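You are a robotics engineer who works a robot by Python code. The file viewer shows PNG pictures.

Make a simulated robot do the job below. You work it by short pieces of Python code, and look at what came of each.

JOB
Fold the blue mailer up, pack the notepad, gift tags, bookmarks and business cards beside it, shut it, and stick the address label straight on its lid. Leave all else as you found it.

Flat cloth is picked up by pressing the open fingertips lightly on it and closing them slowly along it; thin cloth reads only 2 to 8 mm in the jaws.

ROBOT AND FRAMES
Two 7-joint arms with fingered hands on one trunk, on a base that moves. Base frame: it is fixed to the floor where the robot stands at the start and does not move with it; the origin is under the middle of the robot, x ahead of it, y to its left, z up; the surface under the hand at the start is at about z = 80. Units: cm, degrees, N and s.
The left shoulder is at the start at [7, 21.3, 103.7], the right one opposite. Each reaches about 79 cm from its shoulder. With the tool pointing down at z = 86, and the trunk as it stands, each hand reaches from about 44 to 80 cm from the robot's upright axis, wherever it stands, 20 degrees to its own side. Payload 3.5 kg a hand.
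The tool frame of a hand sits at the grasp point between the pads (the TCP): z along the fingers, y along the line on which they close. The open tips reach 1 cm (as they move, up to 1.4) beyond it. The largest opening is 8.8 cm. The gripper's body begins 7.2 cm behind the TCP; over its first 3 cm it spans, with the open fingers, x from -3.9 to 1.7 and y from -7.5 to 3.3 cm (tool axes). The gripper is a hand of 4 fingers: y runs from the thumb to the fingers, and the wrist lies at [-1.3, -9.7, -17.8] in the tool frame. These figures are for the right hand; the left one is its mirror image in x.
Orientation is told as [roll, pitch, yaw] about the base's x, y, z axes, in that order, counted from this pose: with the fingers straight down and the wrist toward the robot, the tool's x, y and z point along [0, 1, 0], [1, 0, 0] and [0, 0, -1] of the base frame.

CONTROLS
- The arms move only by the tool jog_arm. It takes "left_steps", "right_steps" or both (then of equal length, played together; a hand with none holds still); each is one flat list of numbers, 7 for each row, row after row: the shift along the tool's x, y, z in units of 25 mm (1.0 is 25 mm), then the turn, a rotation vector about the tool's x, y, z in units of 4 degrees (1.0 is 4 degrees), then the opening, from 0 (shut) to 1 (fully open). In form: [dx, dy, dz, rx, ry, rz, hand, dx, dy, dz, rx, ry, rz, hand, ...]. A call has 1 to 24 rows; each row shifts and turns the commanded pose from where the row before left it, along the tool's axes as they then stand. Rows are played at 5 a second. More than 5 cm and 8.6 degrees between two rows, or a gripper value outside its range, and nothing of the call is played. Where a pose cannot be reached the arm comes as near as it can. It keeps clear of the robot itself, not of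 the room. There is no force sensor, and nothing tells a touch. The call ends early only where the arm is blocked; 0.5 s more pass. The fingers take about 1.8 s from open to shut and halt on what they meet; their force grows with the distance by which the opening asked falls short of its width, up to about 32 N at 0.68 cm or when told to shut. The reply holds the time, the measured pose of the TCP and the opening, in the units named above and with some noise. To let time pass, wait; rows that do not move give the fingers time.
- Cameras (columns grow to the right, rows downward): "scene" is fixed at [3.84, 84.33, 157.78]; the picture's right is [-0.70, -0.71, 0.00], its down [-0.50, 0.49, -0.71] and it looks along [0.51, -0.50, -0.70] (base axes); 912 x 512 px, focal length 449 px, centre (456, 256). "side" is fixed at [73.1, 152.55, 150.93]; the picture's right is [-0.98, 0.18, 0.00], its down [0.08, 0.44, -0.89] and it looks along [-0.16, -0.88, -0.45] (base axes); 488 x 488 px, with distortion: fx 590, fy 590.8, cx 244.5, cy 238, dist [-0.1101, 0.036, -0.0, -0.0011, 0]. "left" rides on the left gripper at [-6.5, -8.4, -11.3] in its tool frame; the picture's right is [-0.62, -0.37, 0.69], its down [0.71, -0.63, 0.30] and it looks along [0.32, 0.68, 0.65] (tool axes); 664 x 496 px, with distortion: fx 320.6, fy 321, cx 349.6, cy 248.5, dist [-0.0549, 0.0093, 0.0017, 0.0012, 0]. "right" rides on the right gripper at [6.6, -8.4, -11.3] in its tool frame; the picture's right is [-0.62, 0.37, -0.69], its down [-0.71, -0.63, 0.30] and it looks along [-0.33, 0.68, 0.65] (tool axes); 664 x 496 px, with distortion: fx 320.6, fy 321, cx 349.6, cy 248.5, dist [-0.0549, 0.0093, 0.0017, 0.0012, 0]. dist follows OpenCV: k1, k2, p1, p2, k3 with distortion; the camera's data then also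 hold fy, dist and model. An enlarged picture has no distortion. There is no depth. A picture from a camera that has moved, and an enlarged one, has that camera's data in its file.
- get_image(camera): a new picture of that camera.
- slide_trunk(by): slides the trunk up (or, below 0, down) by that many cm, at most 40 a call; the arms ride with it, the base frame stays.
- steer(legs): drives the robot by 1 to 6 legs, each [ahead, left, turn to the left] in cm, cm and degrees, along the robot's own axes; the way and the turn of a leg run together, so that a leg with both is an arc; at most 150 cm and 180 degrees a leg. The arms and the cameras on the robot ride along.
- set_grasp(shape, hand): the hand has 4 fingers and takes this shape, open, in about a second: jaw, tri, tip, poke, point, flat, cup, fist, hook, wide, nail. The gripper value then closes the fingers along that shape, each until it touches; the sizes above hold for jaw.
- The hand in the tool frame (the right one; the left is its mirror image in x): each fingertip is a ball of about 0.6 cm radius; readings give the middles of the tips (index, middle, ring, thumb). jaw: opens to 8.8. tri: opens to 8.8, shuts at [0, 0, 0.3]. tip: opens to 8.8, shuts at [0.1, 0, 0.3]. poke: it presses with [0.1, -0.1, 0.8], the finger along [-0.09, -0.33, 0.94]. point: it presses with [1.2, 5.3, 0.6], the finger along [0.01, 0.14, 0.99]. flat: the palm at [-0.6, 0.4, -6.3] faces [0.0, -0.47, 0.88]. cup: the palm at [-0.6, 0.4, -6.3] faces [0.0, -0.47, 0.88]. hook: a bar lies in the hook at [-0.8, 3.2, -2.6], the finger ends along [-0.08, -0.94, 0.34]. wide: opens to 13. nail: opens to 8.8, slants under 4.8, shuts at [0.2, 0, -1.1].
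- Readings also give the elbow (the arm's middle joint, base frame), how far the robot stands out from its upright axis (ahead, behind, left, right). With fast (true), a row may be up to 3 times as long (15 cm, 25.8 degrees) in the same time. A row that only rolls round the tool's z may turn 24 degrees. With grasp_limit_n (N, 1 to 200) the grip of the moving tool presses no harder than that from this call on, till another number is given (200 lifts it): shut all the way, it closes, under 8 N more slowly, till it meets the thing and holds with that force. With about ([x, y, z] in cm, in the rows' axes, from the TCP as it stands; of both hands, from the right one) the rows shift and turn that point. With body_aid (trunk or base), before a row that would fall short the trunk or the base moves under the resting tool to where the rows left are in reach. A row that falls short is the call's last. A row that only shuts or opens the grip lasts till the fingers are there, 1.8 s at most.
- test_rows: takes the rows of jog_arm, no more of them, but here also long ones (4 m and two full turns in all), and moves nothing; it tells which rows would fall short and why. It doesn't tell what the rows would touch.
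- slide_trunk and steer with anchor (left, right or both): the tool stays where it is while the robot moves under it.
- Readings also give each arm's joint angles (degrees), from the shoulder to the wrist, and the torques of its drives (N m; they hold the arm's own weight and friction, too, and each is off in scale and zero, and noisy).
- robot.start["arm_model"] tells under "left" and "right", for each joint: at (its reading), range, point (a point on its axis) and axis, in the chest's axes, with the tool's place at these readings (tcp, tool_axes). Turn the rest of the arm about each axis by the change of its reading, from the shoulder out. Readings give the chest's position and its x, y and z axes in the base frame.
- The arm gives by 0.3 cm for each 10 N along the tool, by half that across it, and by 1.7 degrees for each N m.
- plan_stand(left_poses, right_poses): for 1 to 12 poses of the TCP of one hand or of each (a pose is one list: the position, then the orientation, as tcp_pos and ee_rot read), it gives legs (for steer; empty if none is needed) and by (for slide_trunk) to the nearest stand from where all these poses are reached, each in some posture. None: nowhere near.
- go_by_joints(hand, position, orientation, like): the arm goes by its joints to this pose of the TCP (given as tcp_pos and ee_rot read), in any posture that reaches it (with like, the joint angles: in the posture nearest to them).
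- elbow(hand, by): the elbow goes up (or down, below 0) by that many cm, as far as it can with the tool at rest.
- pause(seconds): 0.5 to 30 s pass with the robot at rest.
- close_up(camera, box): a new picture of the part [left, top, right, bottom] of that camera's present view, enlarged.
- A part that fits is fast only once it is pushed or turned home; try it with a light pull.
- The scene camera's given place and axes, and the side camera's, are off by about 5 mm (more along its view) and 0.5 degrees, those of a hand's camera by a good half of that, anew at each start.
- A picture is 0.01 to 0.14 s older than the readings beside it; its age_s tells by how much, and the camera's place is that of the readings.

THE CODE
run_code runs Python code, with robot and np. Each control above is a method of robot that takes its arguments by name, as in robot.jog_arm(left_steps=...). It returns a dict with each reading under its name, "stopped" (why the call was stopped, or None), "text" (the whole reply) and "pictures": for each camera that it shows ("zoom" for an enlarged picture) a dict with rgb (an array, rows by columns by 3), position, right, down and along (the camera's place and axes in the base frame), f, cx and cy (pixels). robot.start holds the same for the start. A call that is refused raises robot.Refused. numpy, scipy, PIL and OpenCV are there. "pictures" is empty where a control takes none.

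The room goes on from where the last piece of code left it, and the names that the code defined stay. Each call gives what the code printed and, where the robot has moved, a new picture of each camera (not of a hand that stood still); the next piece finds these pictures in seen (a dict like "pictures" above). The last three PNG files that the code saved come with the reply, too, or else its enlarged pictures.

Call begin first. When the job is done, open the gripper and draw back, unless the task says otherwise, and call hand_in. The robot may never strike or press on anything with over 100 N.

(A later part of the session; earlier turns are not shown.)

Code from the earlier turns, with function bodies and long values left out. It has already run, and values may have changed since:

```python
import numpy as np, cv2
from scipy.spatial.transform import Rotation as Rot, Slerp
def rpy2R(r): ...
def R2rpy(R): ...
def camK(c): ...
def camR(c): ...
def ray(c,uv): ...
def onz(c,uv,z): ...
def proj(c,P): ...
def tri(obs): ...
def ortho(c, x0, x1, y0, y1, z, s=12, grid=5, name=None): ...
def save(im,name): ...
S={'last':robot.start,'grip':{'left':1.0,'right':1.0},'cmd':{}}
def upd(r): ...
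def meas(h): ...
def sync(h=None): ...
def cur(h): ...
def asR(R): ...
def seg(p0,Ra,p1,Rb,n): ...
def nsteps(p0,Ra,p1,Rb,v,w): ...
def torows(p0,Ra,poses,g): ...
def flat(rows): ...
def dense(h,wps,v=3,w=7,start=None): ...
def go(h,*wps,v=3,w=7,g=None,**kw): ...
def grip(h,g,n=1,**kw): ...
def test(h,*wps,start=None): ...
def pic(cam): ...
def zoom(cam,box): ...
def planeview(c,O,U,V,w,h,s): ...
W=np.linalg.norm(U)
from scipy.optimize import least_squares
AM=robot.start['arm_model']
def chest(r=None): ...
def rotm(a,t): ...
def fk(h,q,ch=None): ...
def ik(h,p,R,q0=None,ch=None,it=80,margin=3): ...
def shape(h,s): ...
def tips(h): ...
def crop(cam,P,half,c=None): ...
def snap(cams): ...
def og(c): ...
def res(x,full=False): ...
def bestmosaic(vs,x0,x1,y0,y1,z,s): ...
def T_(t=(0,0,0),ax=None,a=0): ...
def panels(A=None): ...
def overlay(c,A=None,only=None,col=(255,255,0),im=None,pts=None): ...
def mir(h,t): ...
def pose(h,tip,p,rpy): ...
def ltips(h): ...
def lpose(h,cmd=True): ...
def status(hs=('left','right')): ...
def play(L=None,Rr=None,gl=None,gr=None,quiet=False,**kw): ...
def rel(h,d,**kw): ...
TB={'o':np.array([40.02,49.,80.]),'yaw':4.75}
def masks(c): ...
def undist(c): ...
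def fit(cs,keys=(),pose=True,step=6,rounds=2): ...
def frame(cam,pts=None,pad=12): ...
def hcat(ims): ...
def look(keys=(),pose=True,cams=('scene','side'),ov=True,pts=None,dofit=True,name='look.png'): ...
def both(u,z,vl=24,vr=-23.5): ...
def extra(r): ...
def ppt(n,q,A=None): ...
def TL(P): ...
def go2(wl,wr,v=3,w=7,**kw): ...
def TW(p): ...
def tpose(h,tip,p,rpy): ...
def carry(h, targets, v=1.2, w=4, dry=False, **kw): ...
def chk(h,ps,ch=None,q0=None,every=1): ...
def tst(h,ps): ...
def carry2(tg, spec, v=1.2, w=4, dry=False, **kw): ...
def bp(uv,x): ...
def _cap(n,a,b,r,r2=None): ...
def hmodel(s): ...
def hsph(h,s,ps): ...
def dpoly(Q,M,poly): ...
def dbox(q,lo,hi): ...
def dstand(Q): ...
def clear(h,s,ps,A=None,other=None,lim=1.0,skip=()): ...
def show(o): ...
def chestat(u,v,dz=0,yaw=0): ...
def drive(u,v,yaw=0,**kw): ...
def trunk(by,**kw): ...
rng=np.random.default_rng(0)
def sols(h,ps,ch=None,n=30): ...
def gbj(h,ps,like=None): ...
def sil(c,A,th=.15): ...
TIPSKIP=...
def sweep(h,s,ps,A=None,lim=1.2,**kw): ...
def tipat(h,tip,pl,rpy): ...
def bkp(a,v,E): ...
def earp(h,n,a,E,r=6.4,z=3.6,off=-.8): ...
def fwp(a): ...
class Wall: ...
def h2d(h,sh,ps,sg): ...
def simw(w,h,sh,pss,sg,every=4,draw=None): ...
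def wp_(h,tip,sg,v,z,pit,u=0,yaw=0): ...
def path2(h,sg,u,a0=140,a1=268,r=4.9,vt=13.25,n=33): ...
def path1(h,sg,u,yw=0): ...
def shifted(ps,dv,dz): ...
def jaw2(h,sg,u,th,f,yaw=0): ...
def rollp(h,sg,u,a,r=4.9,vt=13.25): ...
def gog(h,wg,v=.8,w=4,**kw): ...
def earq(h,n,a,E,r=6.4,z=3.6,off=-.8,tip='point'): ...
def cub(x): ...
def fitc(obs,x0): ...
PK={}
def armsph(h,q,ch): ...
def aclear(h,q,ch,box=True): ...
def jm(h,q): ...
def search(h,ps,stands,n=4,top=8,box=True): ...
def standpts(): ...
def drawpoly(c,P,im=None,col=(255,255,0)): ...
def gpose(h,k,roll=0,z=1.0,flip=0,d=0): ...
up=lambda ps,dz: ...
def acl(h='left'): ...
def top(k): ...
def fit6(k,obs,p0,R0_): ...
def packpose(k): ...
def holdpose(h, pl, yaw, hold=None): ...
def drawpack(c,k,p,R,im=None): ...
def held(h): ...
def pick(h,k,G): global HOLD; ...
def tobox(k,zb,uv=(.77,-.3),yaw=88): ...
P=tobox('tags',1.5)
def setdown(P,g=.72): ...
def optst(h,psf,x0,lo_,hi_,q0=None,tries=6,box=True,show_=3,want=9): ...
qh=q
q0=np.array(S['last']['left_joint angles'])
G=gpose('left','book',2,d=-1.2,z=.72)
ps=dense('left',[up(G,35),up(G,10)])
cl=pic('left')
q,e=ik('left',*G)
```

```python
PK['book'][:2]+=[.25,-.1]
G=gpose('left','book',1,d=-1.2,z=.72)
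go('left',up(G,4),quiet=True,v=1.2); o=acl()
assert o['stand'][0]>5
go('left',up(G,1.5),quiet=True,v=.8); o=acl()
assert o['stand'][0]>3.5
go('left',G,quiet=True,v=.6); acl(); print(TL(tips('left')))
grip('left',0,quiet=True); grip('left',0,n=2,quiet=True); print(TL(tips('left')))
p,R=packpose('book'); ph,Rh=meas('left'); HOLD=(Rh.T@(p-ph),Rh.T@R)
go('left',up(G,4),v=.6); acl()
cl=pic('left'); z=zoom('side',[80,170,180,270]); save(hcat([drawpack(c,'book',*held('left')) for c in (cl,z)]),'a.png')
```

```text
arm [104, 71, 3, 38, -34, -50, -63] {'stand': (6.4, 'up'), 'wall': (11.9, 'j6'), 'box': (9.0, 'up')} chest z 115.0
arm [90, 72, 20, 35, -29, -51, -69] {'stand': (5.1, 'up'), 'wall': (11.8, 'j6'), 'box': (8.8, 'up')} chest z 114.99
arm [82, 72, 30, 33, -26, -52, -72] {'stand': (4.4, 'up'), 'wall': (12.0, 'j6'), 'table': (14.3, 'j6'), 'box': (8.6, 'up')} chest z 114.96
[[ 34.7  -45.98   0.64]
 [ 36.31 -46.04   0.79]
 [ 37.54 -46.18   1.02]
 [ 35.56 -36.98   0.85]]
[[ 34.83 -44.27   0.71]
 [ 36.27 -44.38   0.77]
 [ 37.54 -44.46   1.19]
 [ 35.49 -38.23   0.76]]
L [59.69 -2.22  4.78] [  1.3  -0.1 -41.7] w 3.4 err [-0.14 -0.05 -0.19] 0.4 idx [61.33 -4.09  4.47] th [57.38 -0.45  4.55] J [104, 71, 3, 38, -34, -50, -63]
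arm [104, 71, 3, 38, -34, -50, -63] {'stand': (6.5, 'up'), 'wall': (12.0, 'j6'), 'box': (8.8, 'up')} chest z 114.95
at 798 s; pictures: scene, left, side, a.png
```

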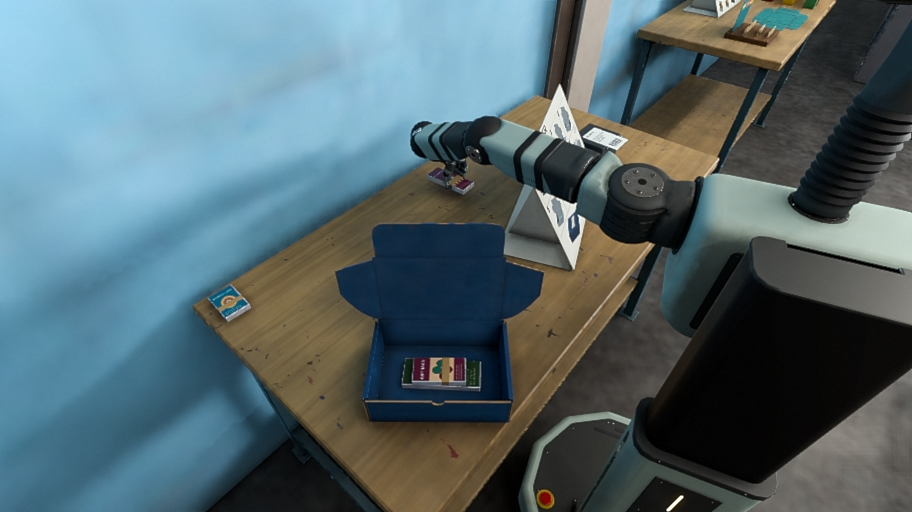

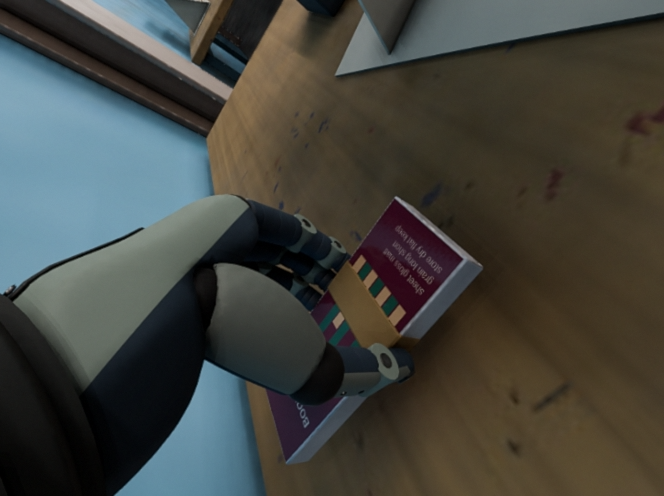

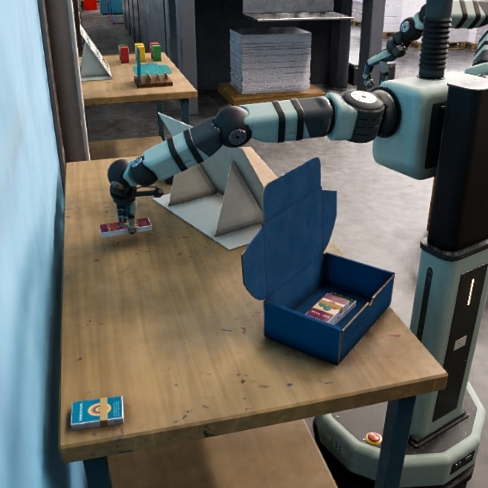

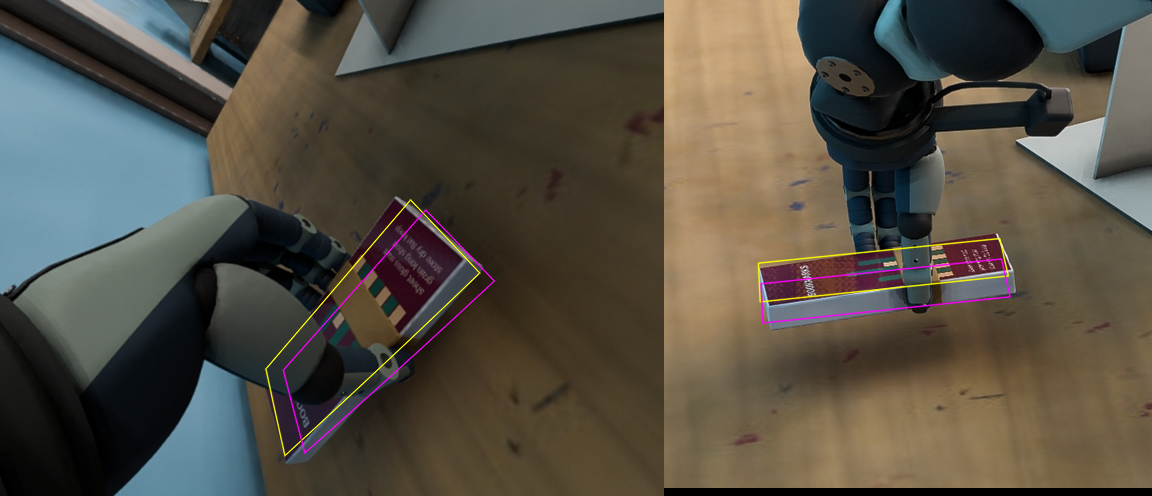

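```python
o=np.array([664,0]); p,R=held('left')
p,R=fit6('book',[(cl,(-1,-1,1),(396,197)),(cl,(-1,1,1),(466,258)),(cl,(-1,1,0),(482,267)),(cl,(1,1,1),(285,463)),(z,(1,1,1),(768,306)-o),(z,(1,1,0),(771,329)-o),(z,(1,-1,1),(761,264)-o),(z,(-1,-1,1),(998,234)-o),(z,(-1,1,1),(1014,270)-o),(z,(-1,1,0),(1014,292)-o)],p,R)
ph,Rh=meas('left'); HOLD=(Rh.T@(p-ph),Rh.T@R); print((tips('left')-p)@R)
go('left',up(G,20),quiet=True,v=1.5); trunk(4); acl()
go('left',up(G,36),quiet=True,v=2); acl()
T=tpose('left','tcp',[-11,-64,37.5],[0,0,-105]); tst('left',dense('left',[T]))
go('left',T,v=3,w=5,quiet=True); acl()
```

```text
pack [ 36.68 -41.37   4.41] [0.3 0.4 8.3] rms 0.21
[[-1.97 -2.34  0.05]
 [-0.63 -2.59  0.12]
 [ 0.61 -2.57  0.46]
 [-1.4   3.01  0.11]]
trunk None  118.85
arm [143, 63, -34, 40, -48, -59, -43] {'wall': (12.1, 'j6'), 'box': (12.6, 'up')} chest z 118.85
arm [150, 61, -21, 28, -34, -82, -46] {'wall': (11.9, 'j6'), 'box': (13.3, 'up')} chest z 118.85
left every row is in reach
arm [163, -18, -29, 108, -57, -20, -10] {} chest z 118.96
at 809 s; pictures: scene, right, left, side
```

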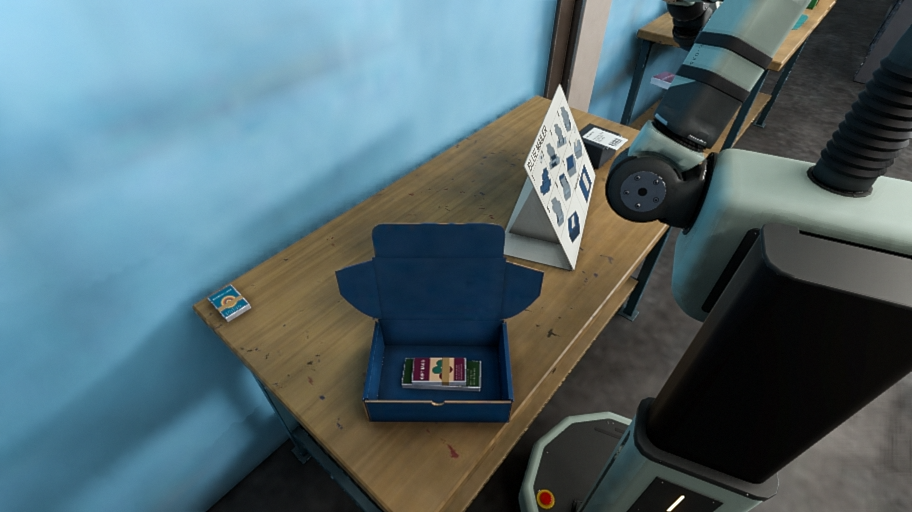

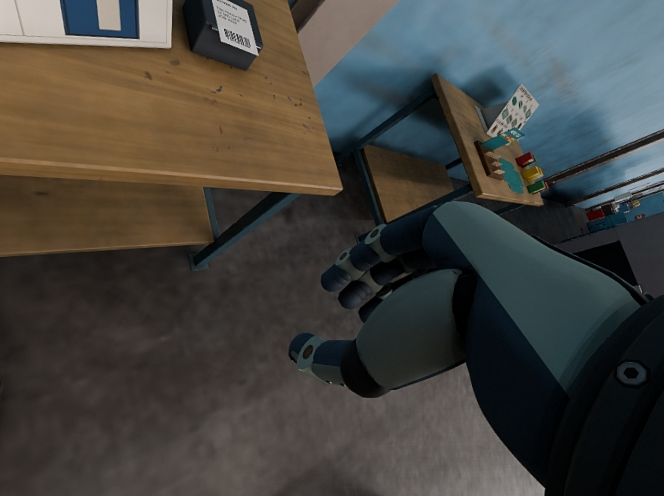

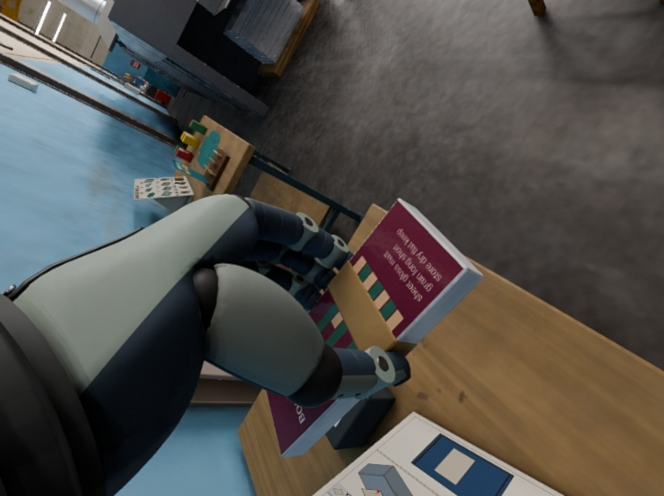

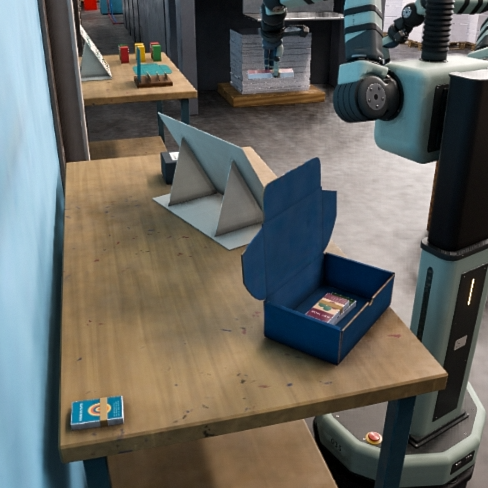

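```python
drive(-56,4.5,-12.5)
P=tobox('book',2.75,uv=(.8,-.2))
```

```text
drive None  [-56.18   3.79] -12.2
[-4.76 -0.26 37.66] [ 0.65 -1.64  3.72] [ 1.69 -0.41 -7.11]
left clear: mid2/Bk:2.3 mid1/Bk:2.3 mid1/lid:2.4 mid2/lid:2.4
left every row is in reach
L [ 0.72 -1.5   6.14] [ 1.7 -0.4 -6.9] w 3.34 err [ 0.07  0.14 -0.08] 0.2 idx [ 3.13 -2.38  5.75] th [-2.3  -1.37  5.84] J [118, -9, -11, 100, -36, 14, -37]
at 819 s; pictures: scene, right, left, side, a.png
```

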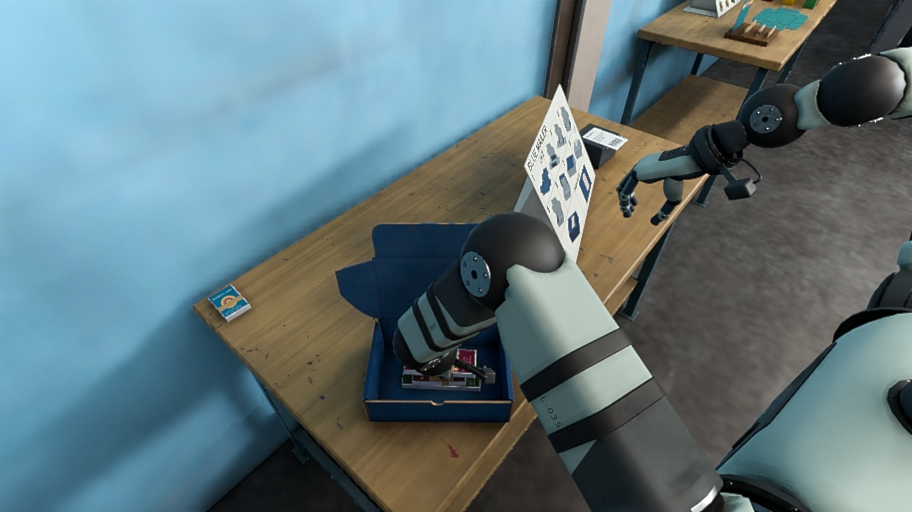

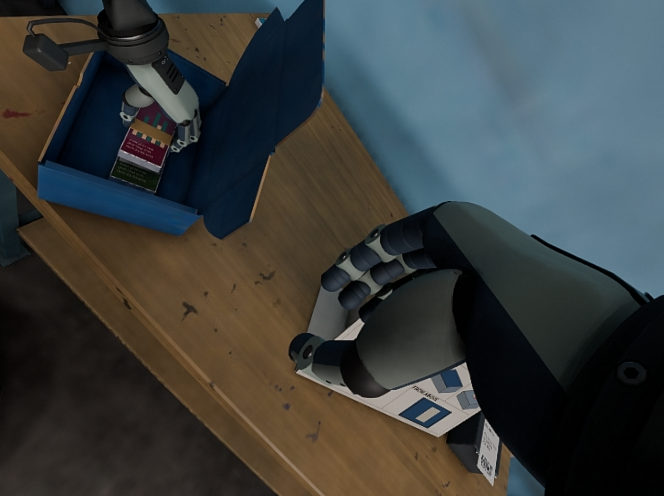

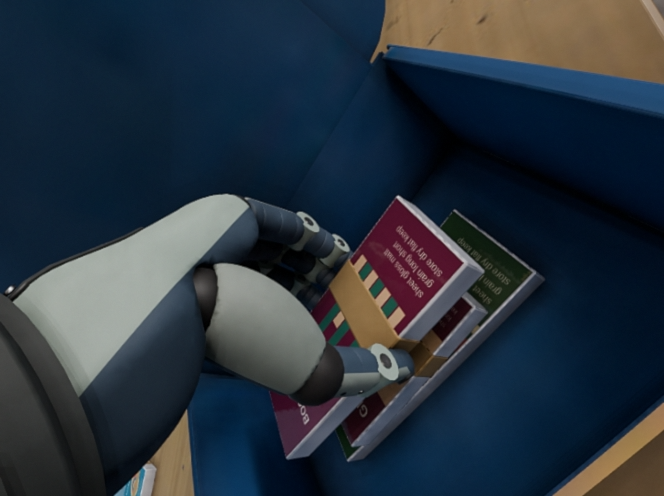

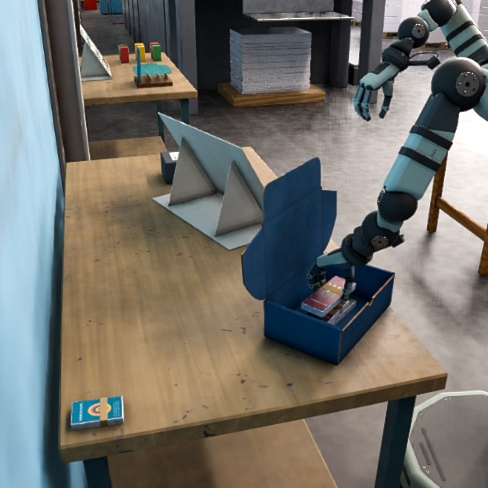

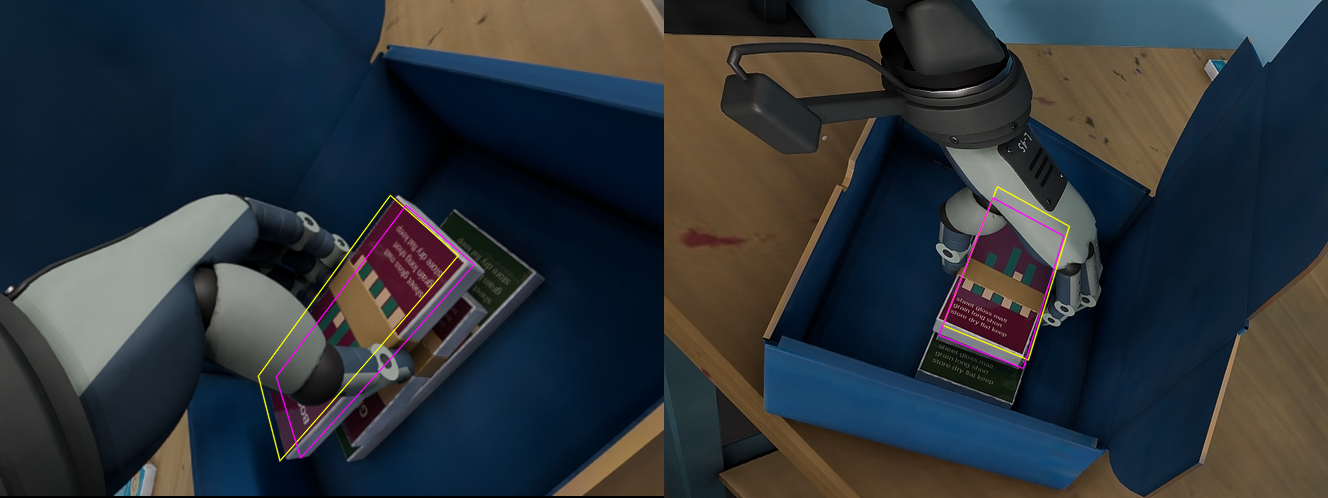

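```python
setdown(P,.69)
for d in (-1.5,):
    optst('left',lambda r:gpose('left','cards',r,d=d),[-5,58,-50,10,5],[-45,57,-120,0,-5],[15,75,20,16,10],tries=3,want=8)
    optst('right',lambda r:gpose('right','cards',r,d=d,flip=180),[-5,58,10,10,-5],[-45,57,-60,0,-10],[15,75,90,16,5],tries=3,want=8)
```

```text
L [ 0.72 -1.59  4.15] [ 1.8 -0.5 -6.8] w 3.34 err [0.07 0.05 0.4 ] 0.3 idx [ 3.13 -2.46  3.76] th [-2.22 -1.3   3.83] J [114, -9, -11, 98, -35, 15, -37]
L [-4.87 -1.63 36.99] [ 1.5 -0.5 -6.9] w 8.06 err [-0.02  0.01 -0.01] 0.3 idx [-0.27 -2.58 36.62] th [-9.58 -1.06 36.78] J [166, -7, -17, 109, -46, -25, -25]
left 4.4 x [-15.2  58.2 -66.6  10.1  10. ] q [116, 39, 1, 81, -13, -5, -65] {'wall': (5.1, 'j6')}
left 4.4 x [-15.9  61.7 -65.1   9.7  10. ] q [108, 41, 20, 70, 0, -11, -72] {'wall': (5.1, 'j6')}
left 4.4 x [-26.3  61.  -76.6   8.5  10. ] q [102, 59, 22, 47, -2, -31, -79] {'wall': (5.1, 'j6')}
right 2.1 x [-14.3  58.3  17.4  11.9 -10. ] q [104, 63, 11, 56, -20, -56, -115] {'wall': (6.0, 'j6'), 'box': (9.6, 'fore')}
right 2.1 x [ -5.6  57.6   7.1  10.9 -10. ] q [113, 43, -18, 75, -48, -37, -101] {'wall': (6.0, 'j6'), 'box': (13.0, 'fore')}
right 2.1 x [-11.3  57.3   7.8   8.  -10. ] q [112, 47, -3, 64, -36, -50, -100] {'wall': (6.0, 'j6'), 'box': (9.4, 'fore')}
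at 828 s; pictures: scene, left, side, a.png
```

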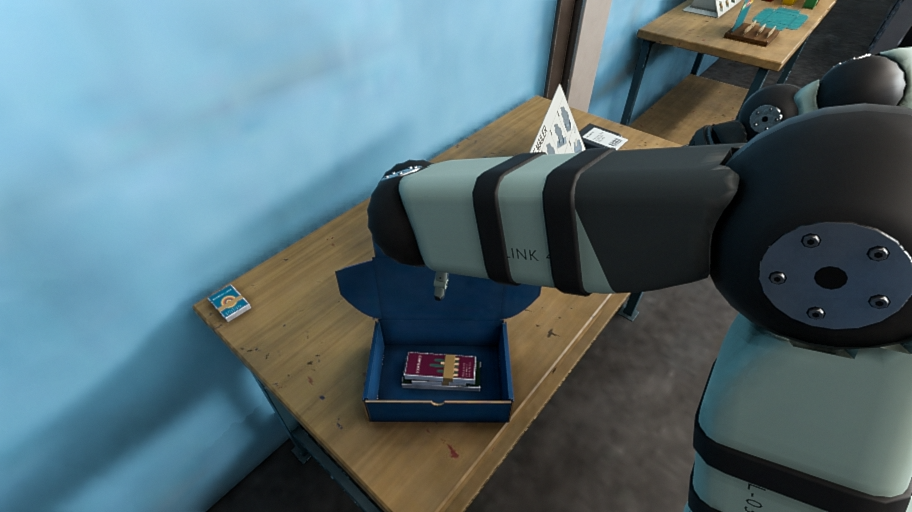

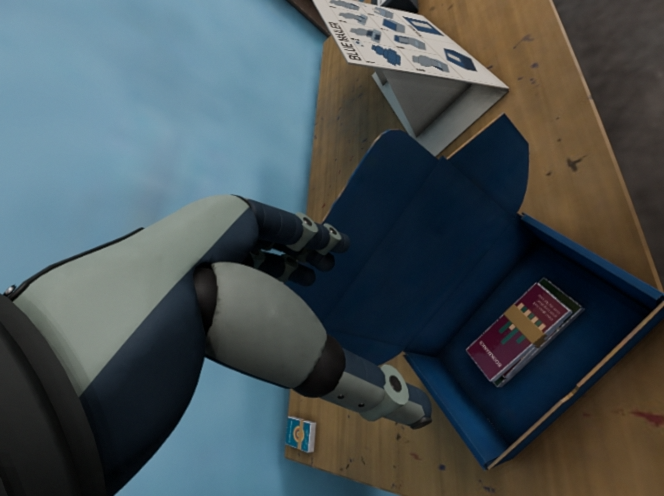

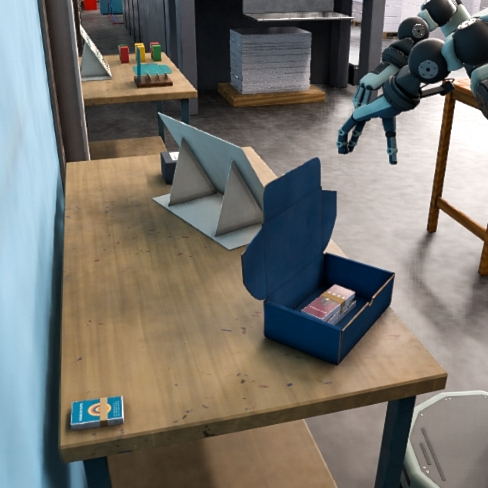

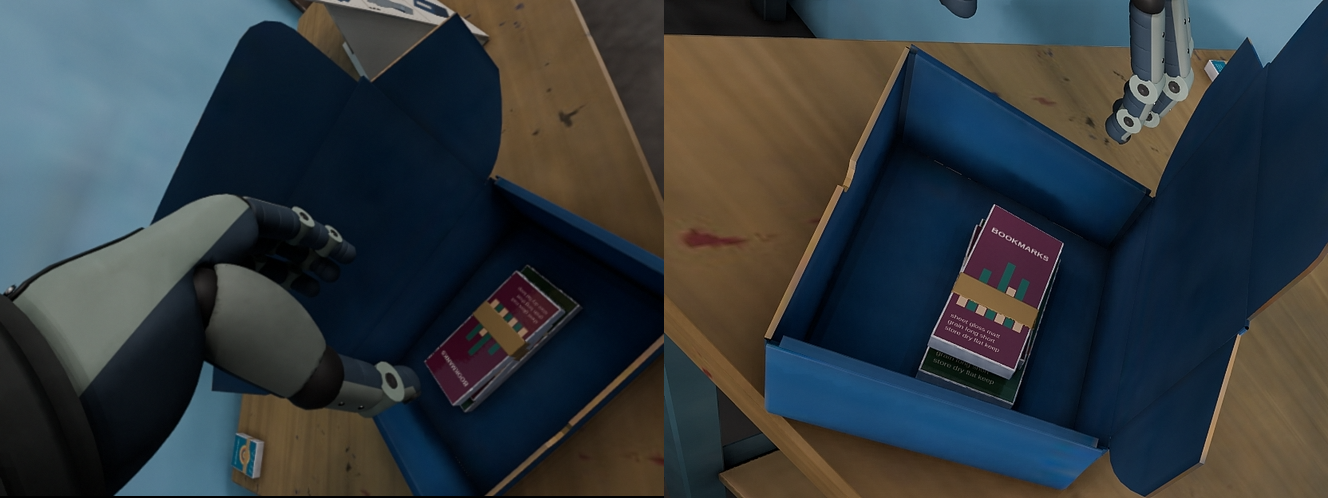

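```python
drive(-54,4,-64); print(S['last']['stands out'])
drive(-52,60,-64); print(S['last']['stands out'])
```

```text
drive None  [-53.72   4.3 ] -63.9
[54.4, 26.5, 30.1, 49.0]
drive None  [-52.83  60.09] -63.6
[54.3, 26.5, 30.1, 49.0]
at 834 s; pictures: scene, right, left, side
```

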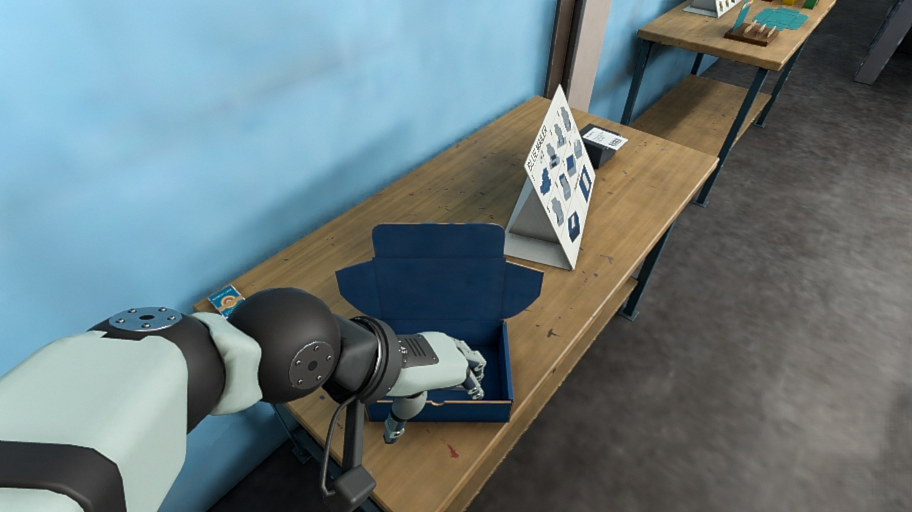

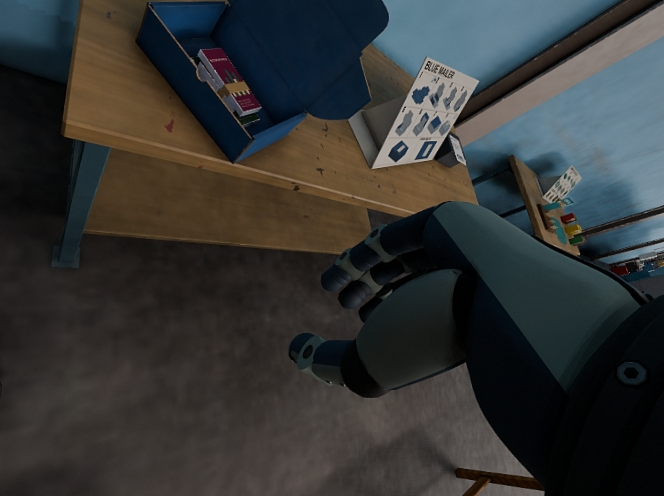

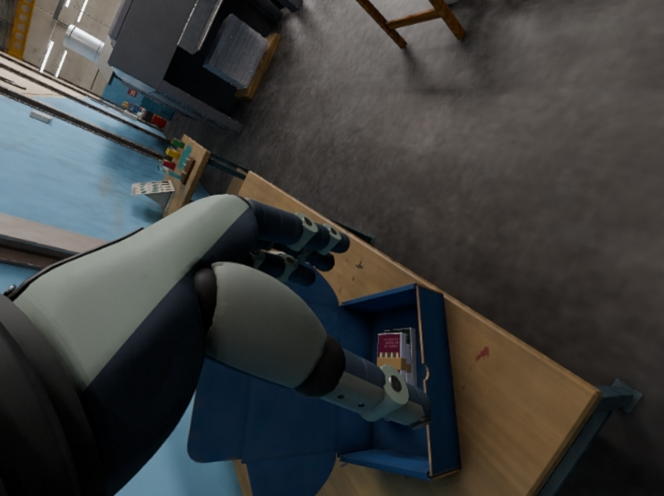

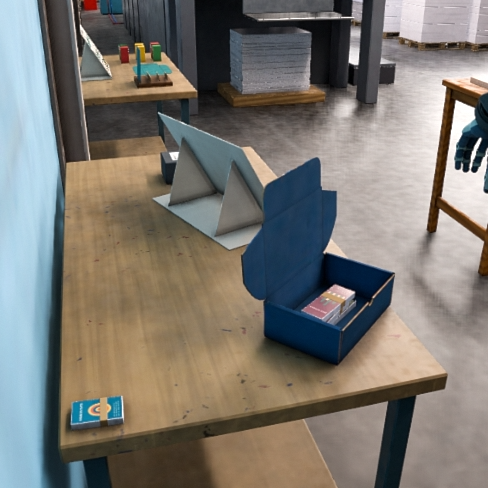

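```python
zb_=zoom('right',[350,50,510,175]); save(zb_['rgb'],'a.png')
drive(-15,59.5,-64)
G=gpose('left','cards',8,d=-1.5,z=.7)
print(TL(cur('left')[0]),TL(cur('right')[0]),TL(G[0]))
pre=(up(G,15)[0]+TW([-4,0,0])-TW([0,0,0]),G[1])
ps=dense('left',[pre,up(G,5),G]); tst('left',ps); q=chk('left',ps); print(aclear('left',q,chest()))
n,Q,r=hsph('left',.9,G); d=53-TL(Q)[:,0]-r; print(n[d.argmin()],d.min())
```

```text
drive None  [-14.24  59.68] -64.0
[20.16 23.25 37.02] [-10.72  17.42  35.87] [44.88 22.17  0.92]
left every row is in reach
left worst 0 min [ 99.  -6. -26.  64. -45. -22. -39.] max [163.  19. -18. 109. -36.   1. -28.]
{'stand': (67.6, 'j6'), 'wall': (4.4, 'j6'), 'table': (14.5, 'j6'), 'disp': (107.0, 'j6'), 'box': (29.0, 'j6')}
flange 4.7305204702879795
at 838 s; pictures: scene, right, left, side, a.png
```

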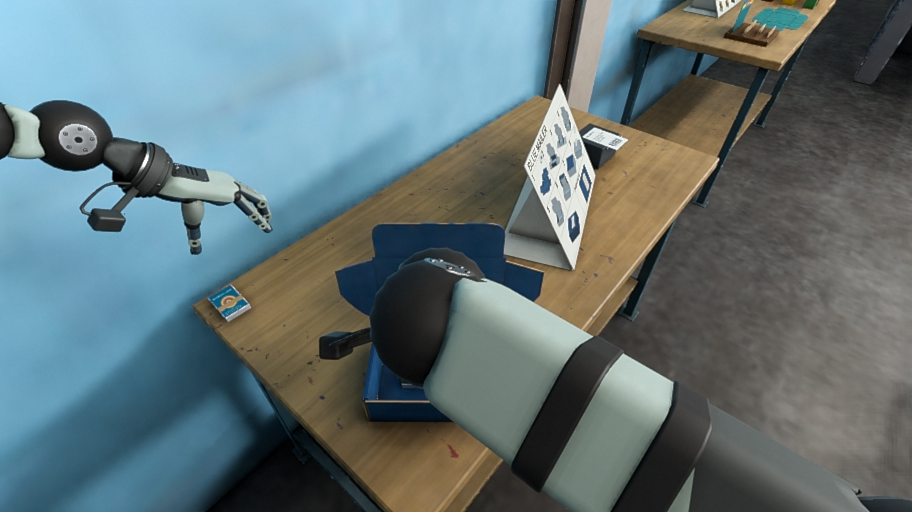

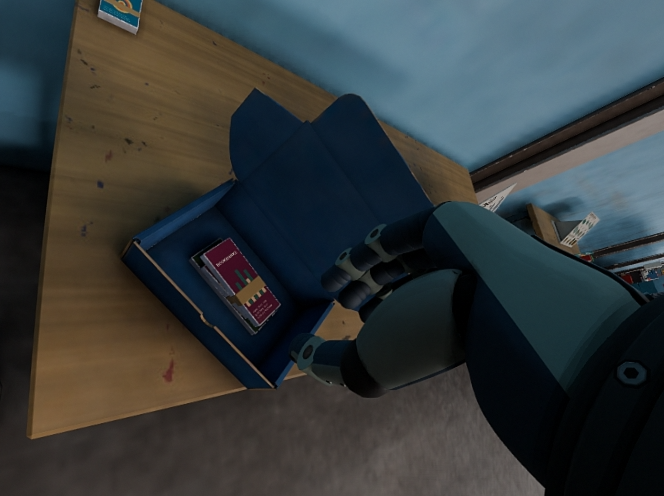

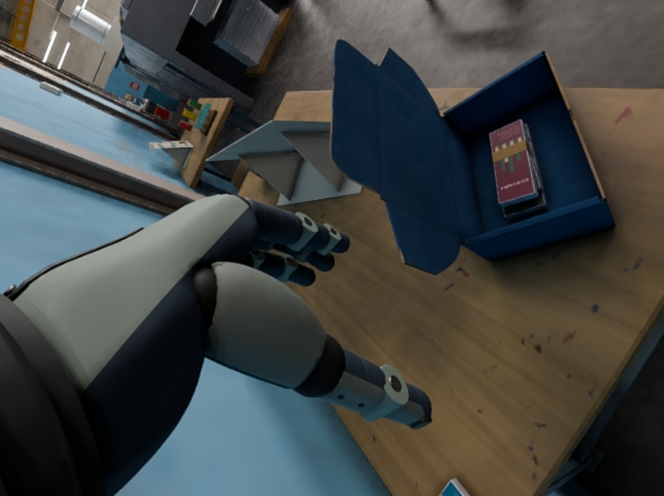

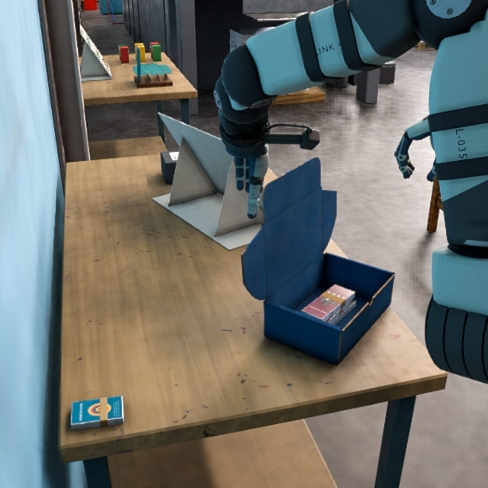

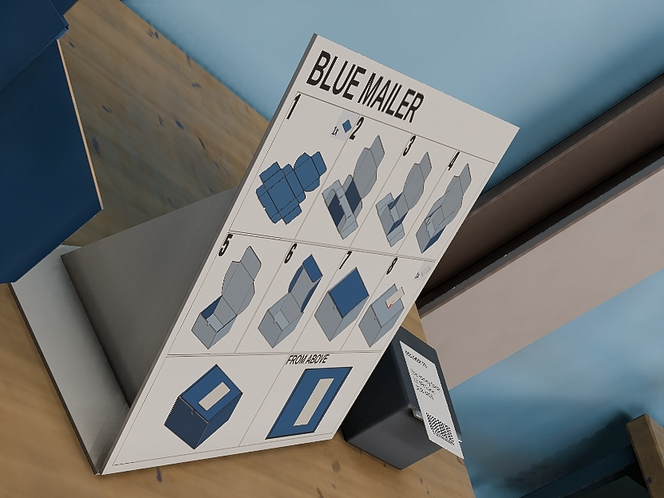

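```python
G=gpose('left','cards',6,d=-1.3,z=.7)
pre=(up(G,15)[0]+TW([-4,0,0])-TW([0,0,0]),G[1])
go('left',pre,v=2.5,w=5,quiet=True); acl()
go('left',up(G,7),v=1.5,quiet=True); acl()
cl=pic('left'); z=zoom('side',[20,290,180,450]); save(hcat([drawpoly(c,top('cards')) for c in (cl,z)]),'a.png')
```

```text
arm [127, 12, -25, 88, -37, -6, -37] {'wall': (7.7, 'j6')} chest z 118.93
arm [111, 19, -21, 72, -38, -5, -38] {'wall': (3.7, 'j6')} chest z 118.93
at 843 s; pictures: scene, left, side, a.png
```

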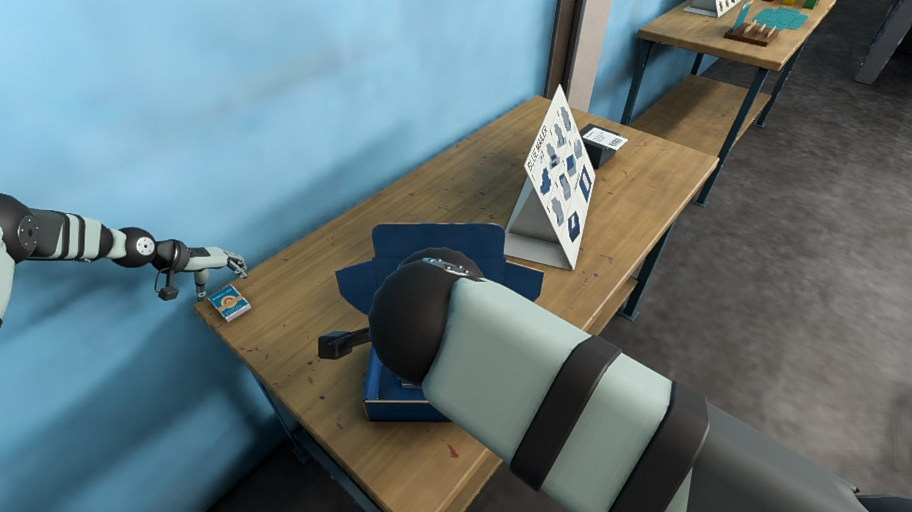

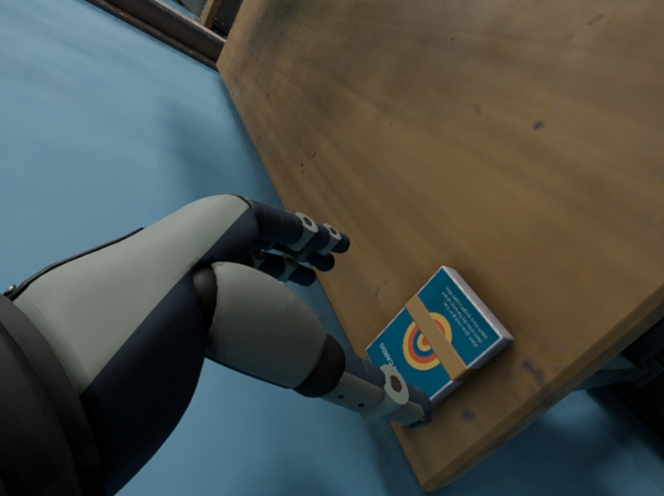

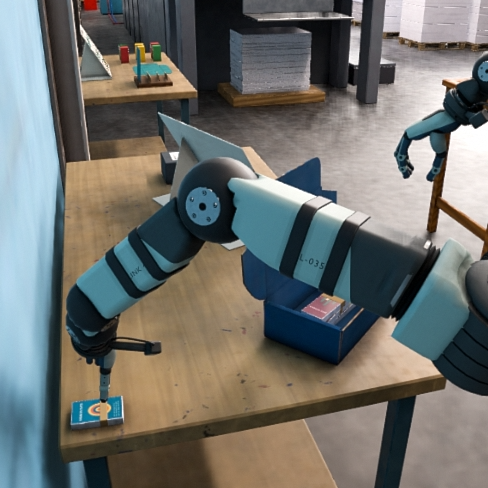

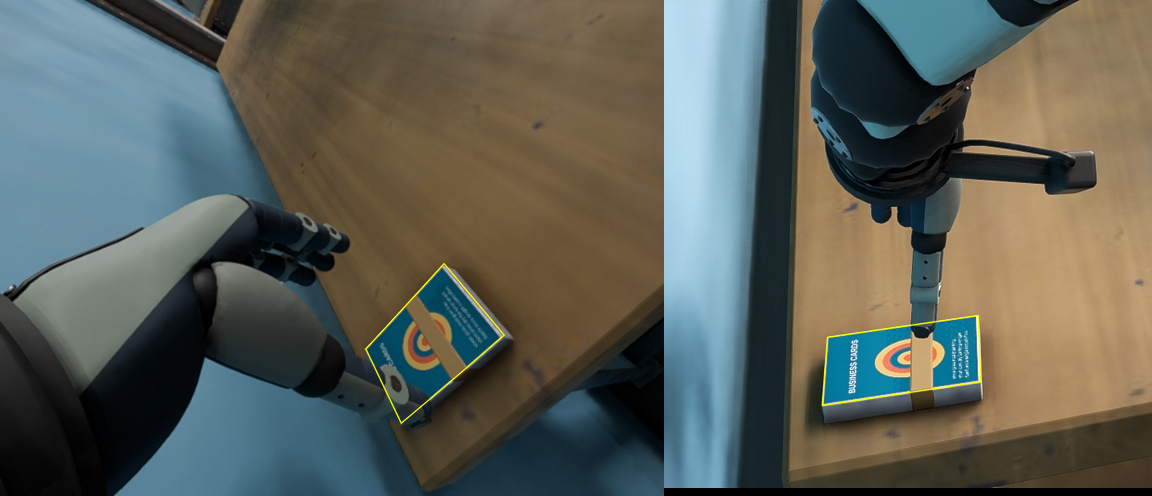

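```python
G=gpose('left','cards',5,d=-.9,z=.7)
pick('left','cards',G); acl()
cl=pic('left'); z=zoom('side',[20,290,180,450]); save(hcat([drawpack(c,'cards',*held('left')) for c in (cl,z)]),'a.png')
```

```text
[[44.72 17.36  0.51]
 [45.97 17.48  0.65]
 [47.49 17.34  1.3 ]
 [45.52 26.76  0.76]]
[[44.57 18.68  0.75]
 [46.1  18.52  0.89]
 [47.37 18.74  1.22]
 [45.39 25.35  0.71]]
L [17.7  46.38  4.75] [  5.1   0.1 -42.8] w 3.93 err [-0.06 -0.18 -0.18] 0.2 idx [19.67 44.08  4.35] th [15.35 48.3   4.44] J [105, 21, -19, 66, -38, -5, -37]
arm [105, 21, -19, 66, -38, -5, -37] {'wall': (3.1, 'j6')} chest z 118.94
at 849 s; pictures: scene, left, side, a.png
```

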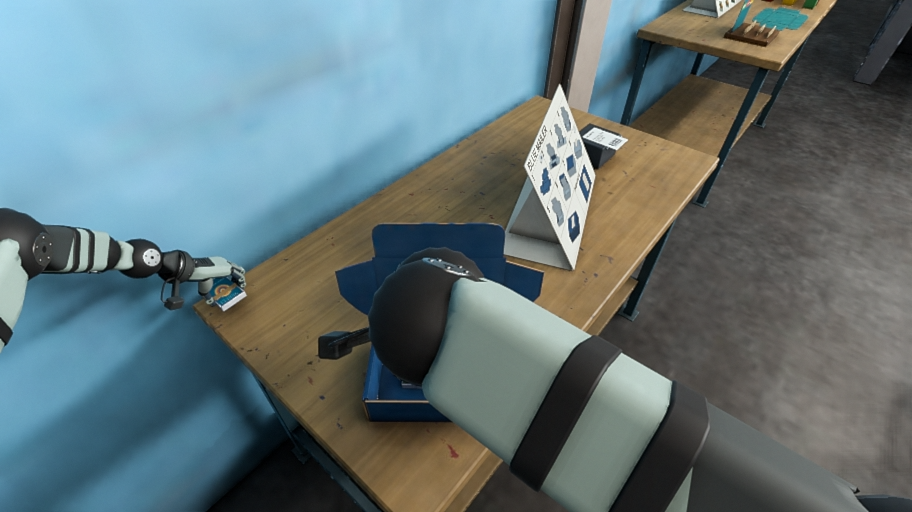

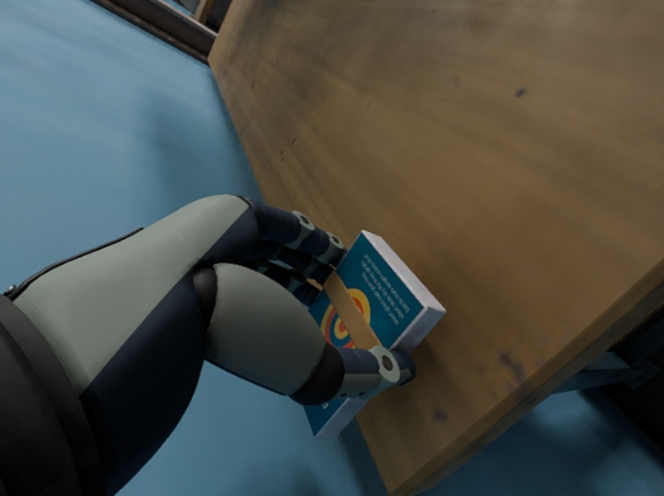

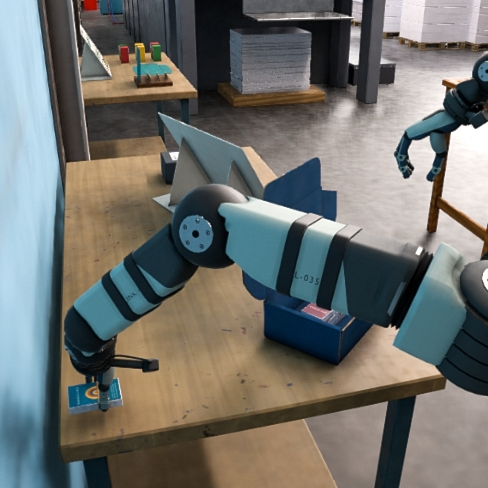

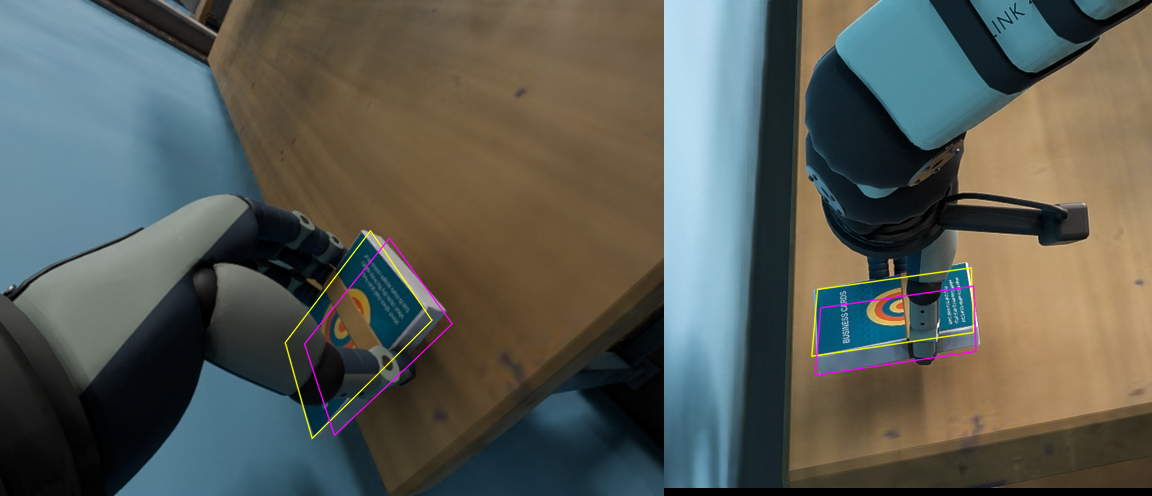

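```python
p,R=HOLD; HOLD=(p+[0,.1,0],Rot.from_euler('z',-3,degrees=True).as_matrix()@R)
go('left',tpose('left','tcp',[36,24,16],[3,0,-90]),tpose('left','tcp',[22,27,37.5],[3,0,-80]),v=2.2,w=4,quiet=True); acl()
drive(-37.5,60,-64); 
def bdrive(u,v=0,yaw=0,**kw):
    t=TL(W([u,v,0])); drive(t[0],t[1],B['yaw']-TB['yaw']+yaw,**kw); x,y,hd=S['last']['robot x, y, heading']; print('in box frame',Lc([x,y,80])[:2],round(hd-B['yaw'],1))
bdrive(-56)
print(Lc(cur('left')[0]),Lc(cur('right')[0]))
P=tobox('cards',4.2,uv=(.9,-.2))
```

```text
arm [152, 44, 62, 119, 65, -13, -32] {} chest z 118.98
drive None  [-37.9   59.86] -63.9
drive None  [-37.32  48.42] -49.6
in box frame [-55.71   0.21] 0.2
[-9.98 18.11 37.29] [-15.87 -15.34  35.75]
[-9.98 18.11 37.29] [ 1.02 -1.54  5.2 ] [ 5.1   0.07 -4.95]
left clear: mid1/lid:2.0 mid2/lid:2.0 mid2/Bk:2.0 mid1/Bk:2.0 mid3/Bk:2.3 ring2/Bk:2.3 ring2/lid:2.3 mid3/lid:2.4 ring1/Bk:2.4
left every row is in reach
L [ 0.92 -1.37  7.66] [ 5.1 -0.1 -5.1] w 3.84 err [-0.1   0.17 -0.04] 0.2 idx [ 3.87 -2.11  7.28] th [-2.13 -0.99  7.32] J [106, -9, 46, 79, 48, 14, -6]
at 867 s; pictures: scene, right, left, side, a.png
```

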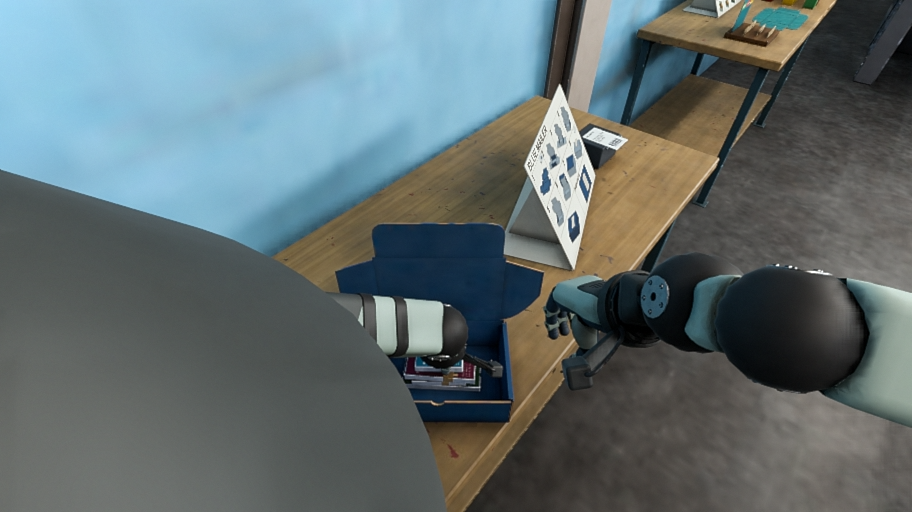

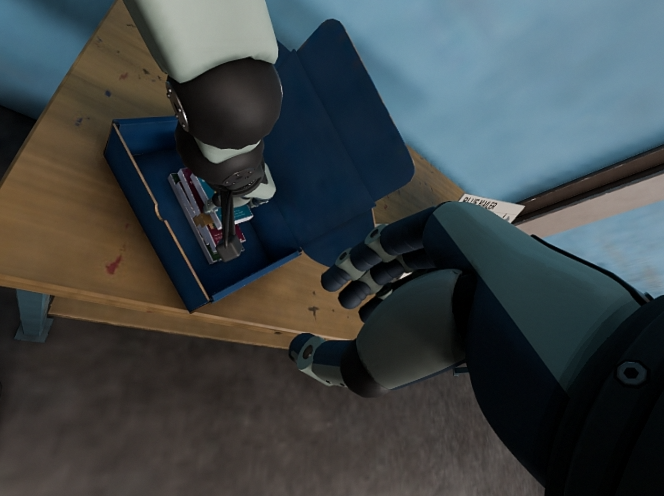

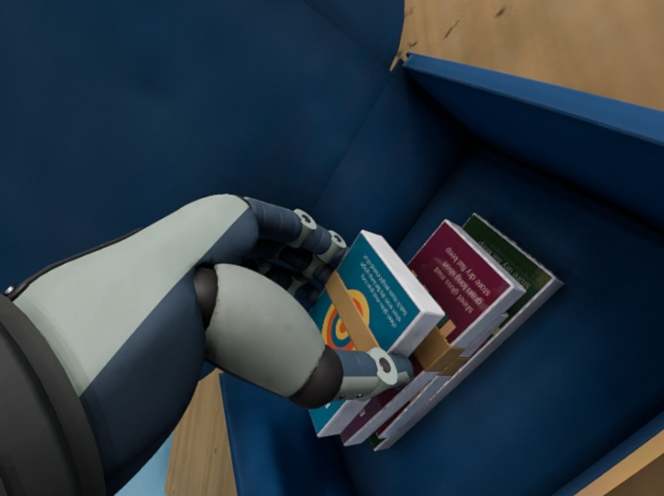

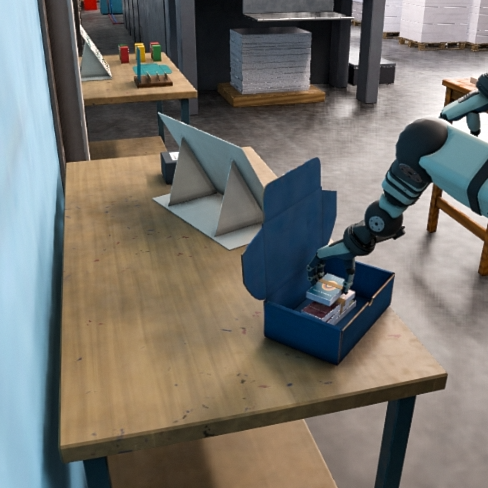

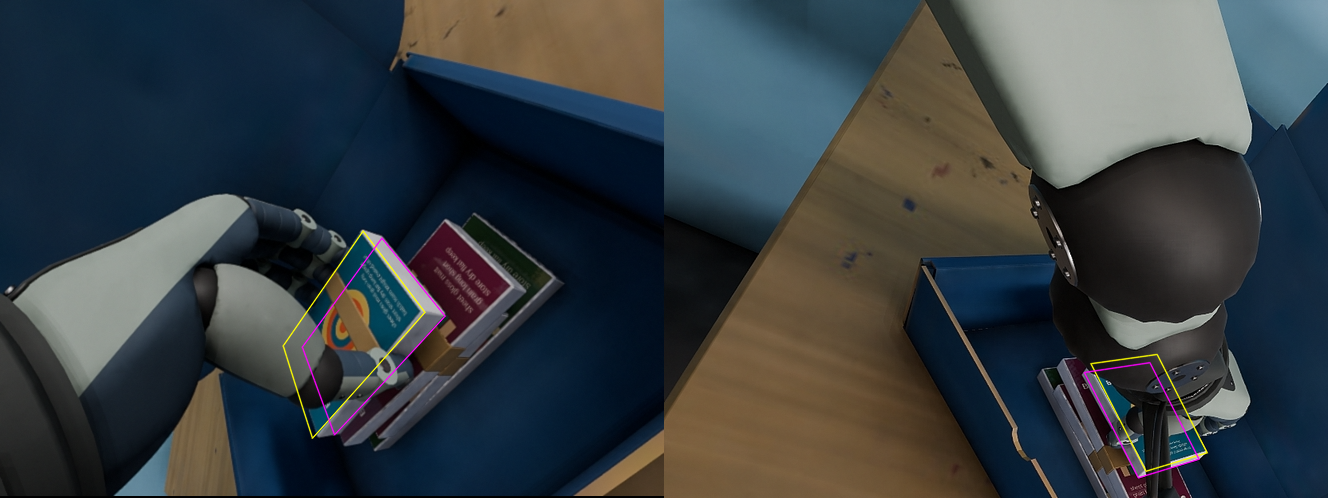

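```python
def camd():
    for h in ('left','right'):
        n,Q,r=armsph(h,np.array(S['last'][h+'_joint angles']),chest()); d=np.linalg.norm(Q-[3.84,84.33,157.78],axis=1)-r; print(h,n[d.argmin()],d.min().round(1),end='; ')
    print()
camd()
go('left',up(P,.8),up(P,0.03),v=.5,w=4)
grip('left',.74,n=2,quiet=True)
go('left',up(P,4),v=.8,quiet=True); camd()
trunk(-12,anchor='both'); camd()
go('left',(up(P,12)[0]+BR_()@[-3,3,0],P[1]),pose('left','tcp',[-8,24,18],[0,0,-30]),v=2); camd()
z=frame('scene'); z2=frame('side'); save(hcat([z['rgb'],z2['rgb']]),'a.png')
```

```text
left up 37.2; right j5 25.4; 
L [ 0.99 -1.71  5.48] [ 5.1 -0.3 -5.1] w 3.81 err [-0.03 -0.17  0.25] 0.4 idx [ 3.94 -2.45  5.11] th [-2.07 -1.57  5.15] J [103, -10, 44, 77, 46, 15, -6]
left up 36.8; right j5 25.5; 
trunk None  107.15
left elb 41.0; right j5 25.4; 
L [-8.3  23.9  18.05] [ -0.2  -0.2 -29.8] w 6.66 err [-0.3  -0.1   0.05] 0.3 idx [-5.16 21.53 17.8 ] th [-11.81  25.91  17.74] J [148, 59, 48, 117, 52, -12, -59]
left up 50.5; right j5 25.2;
at 878 s; pictures: scene, left, side, a.png
```

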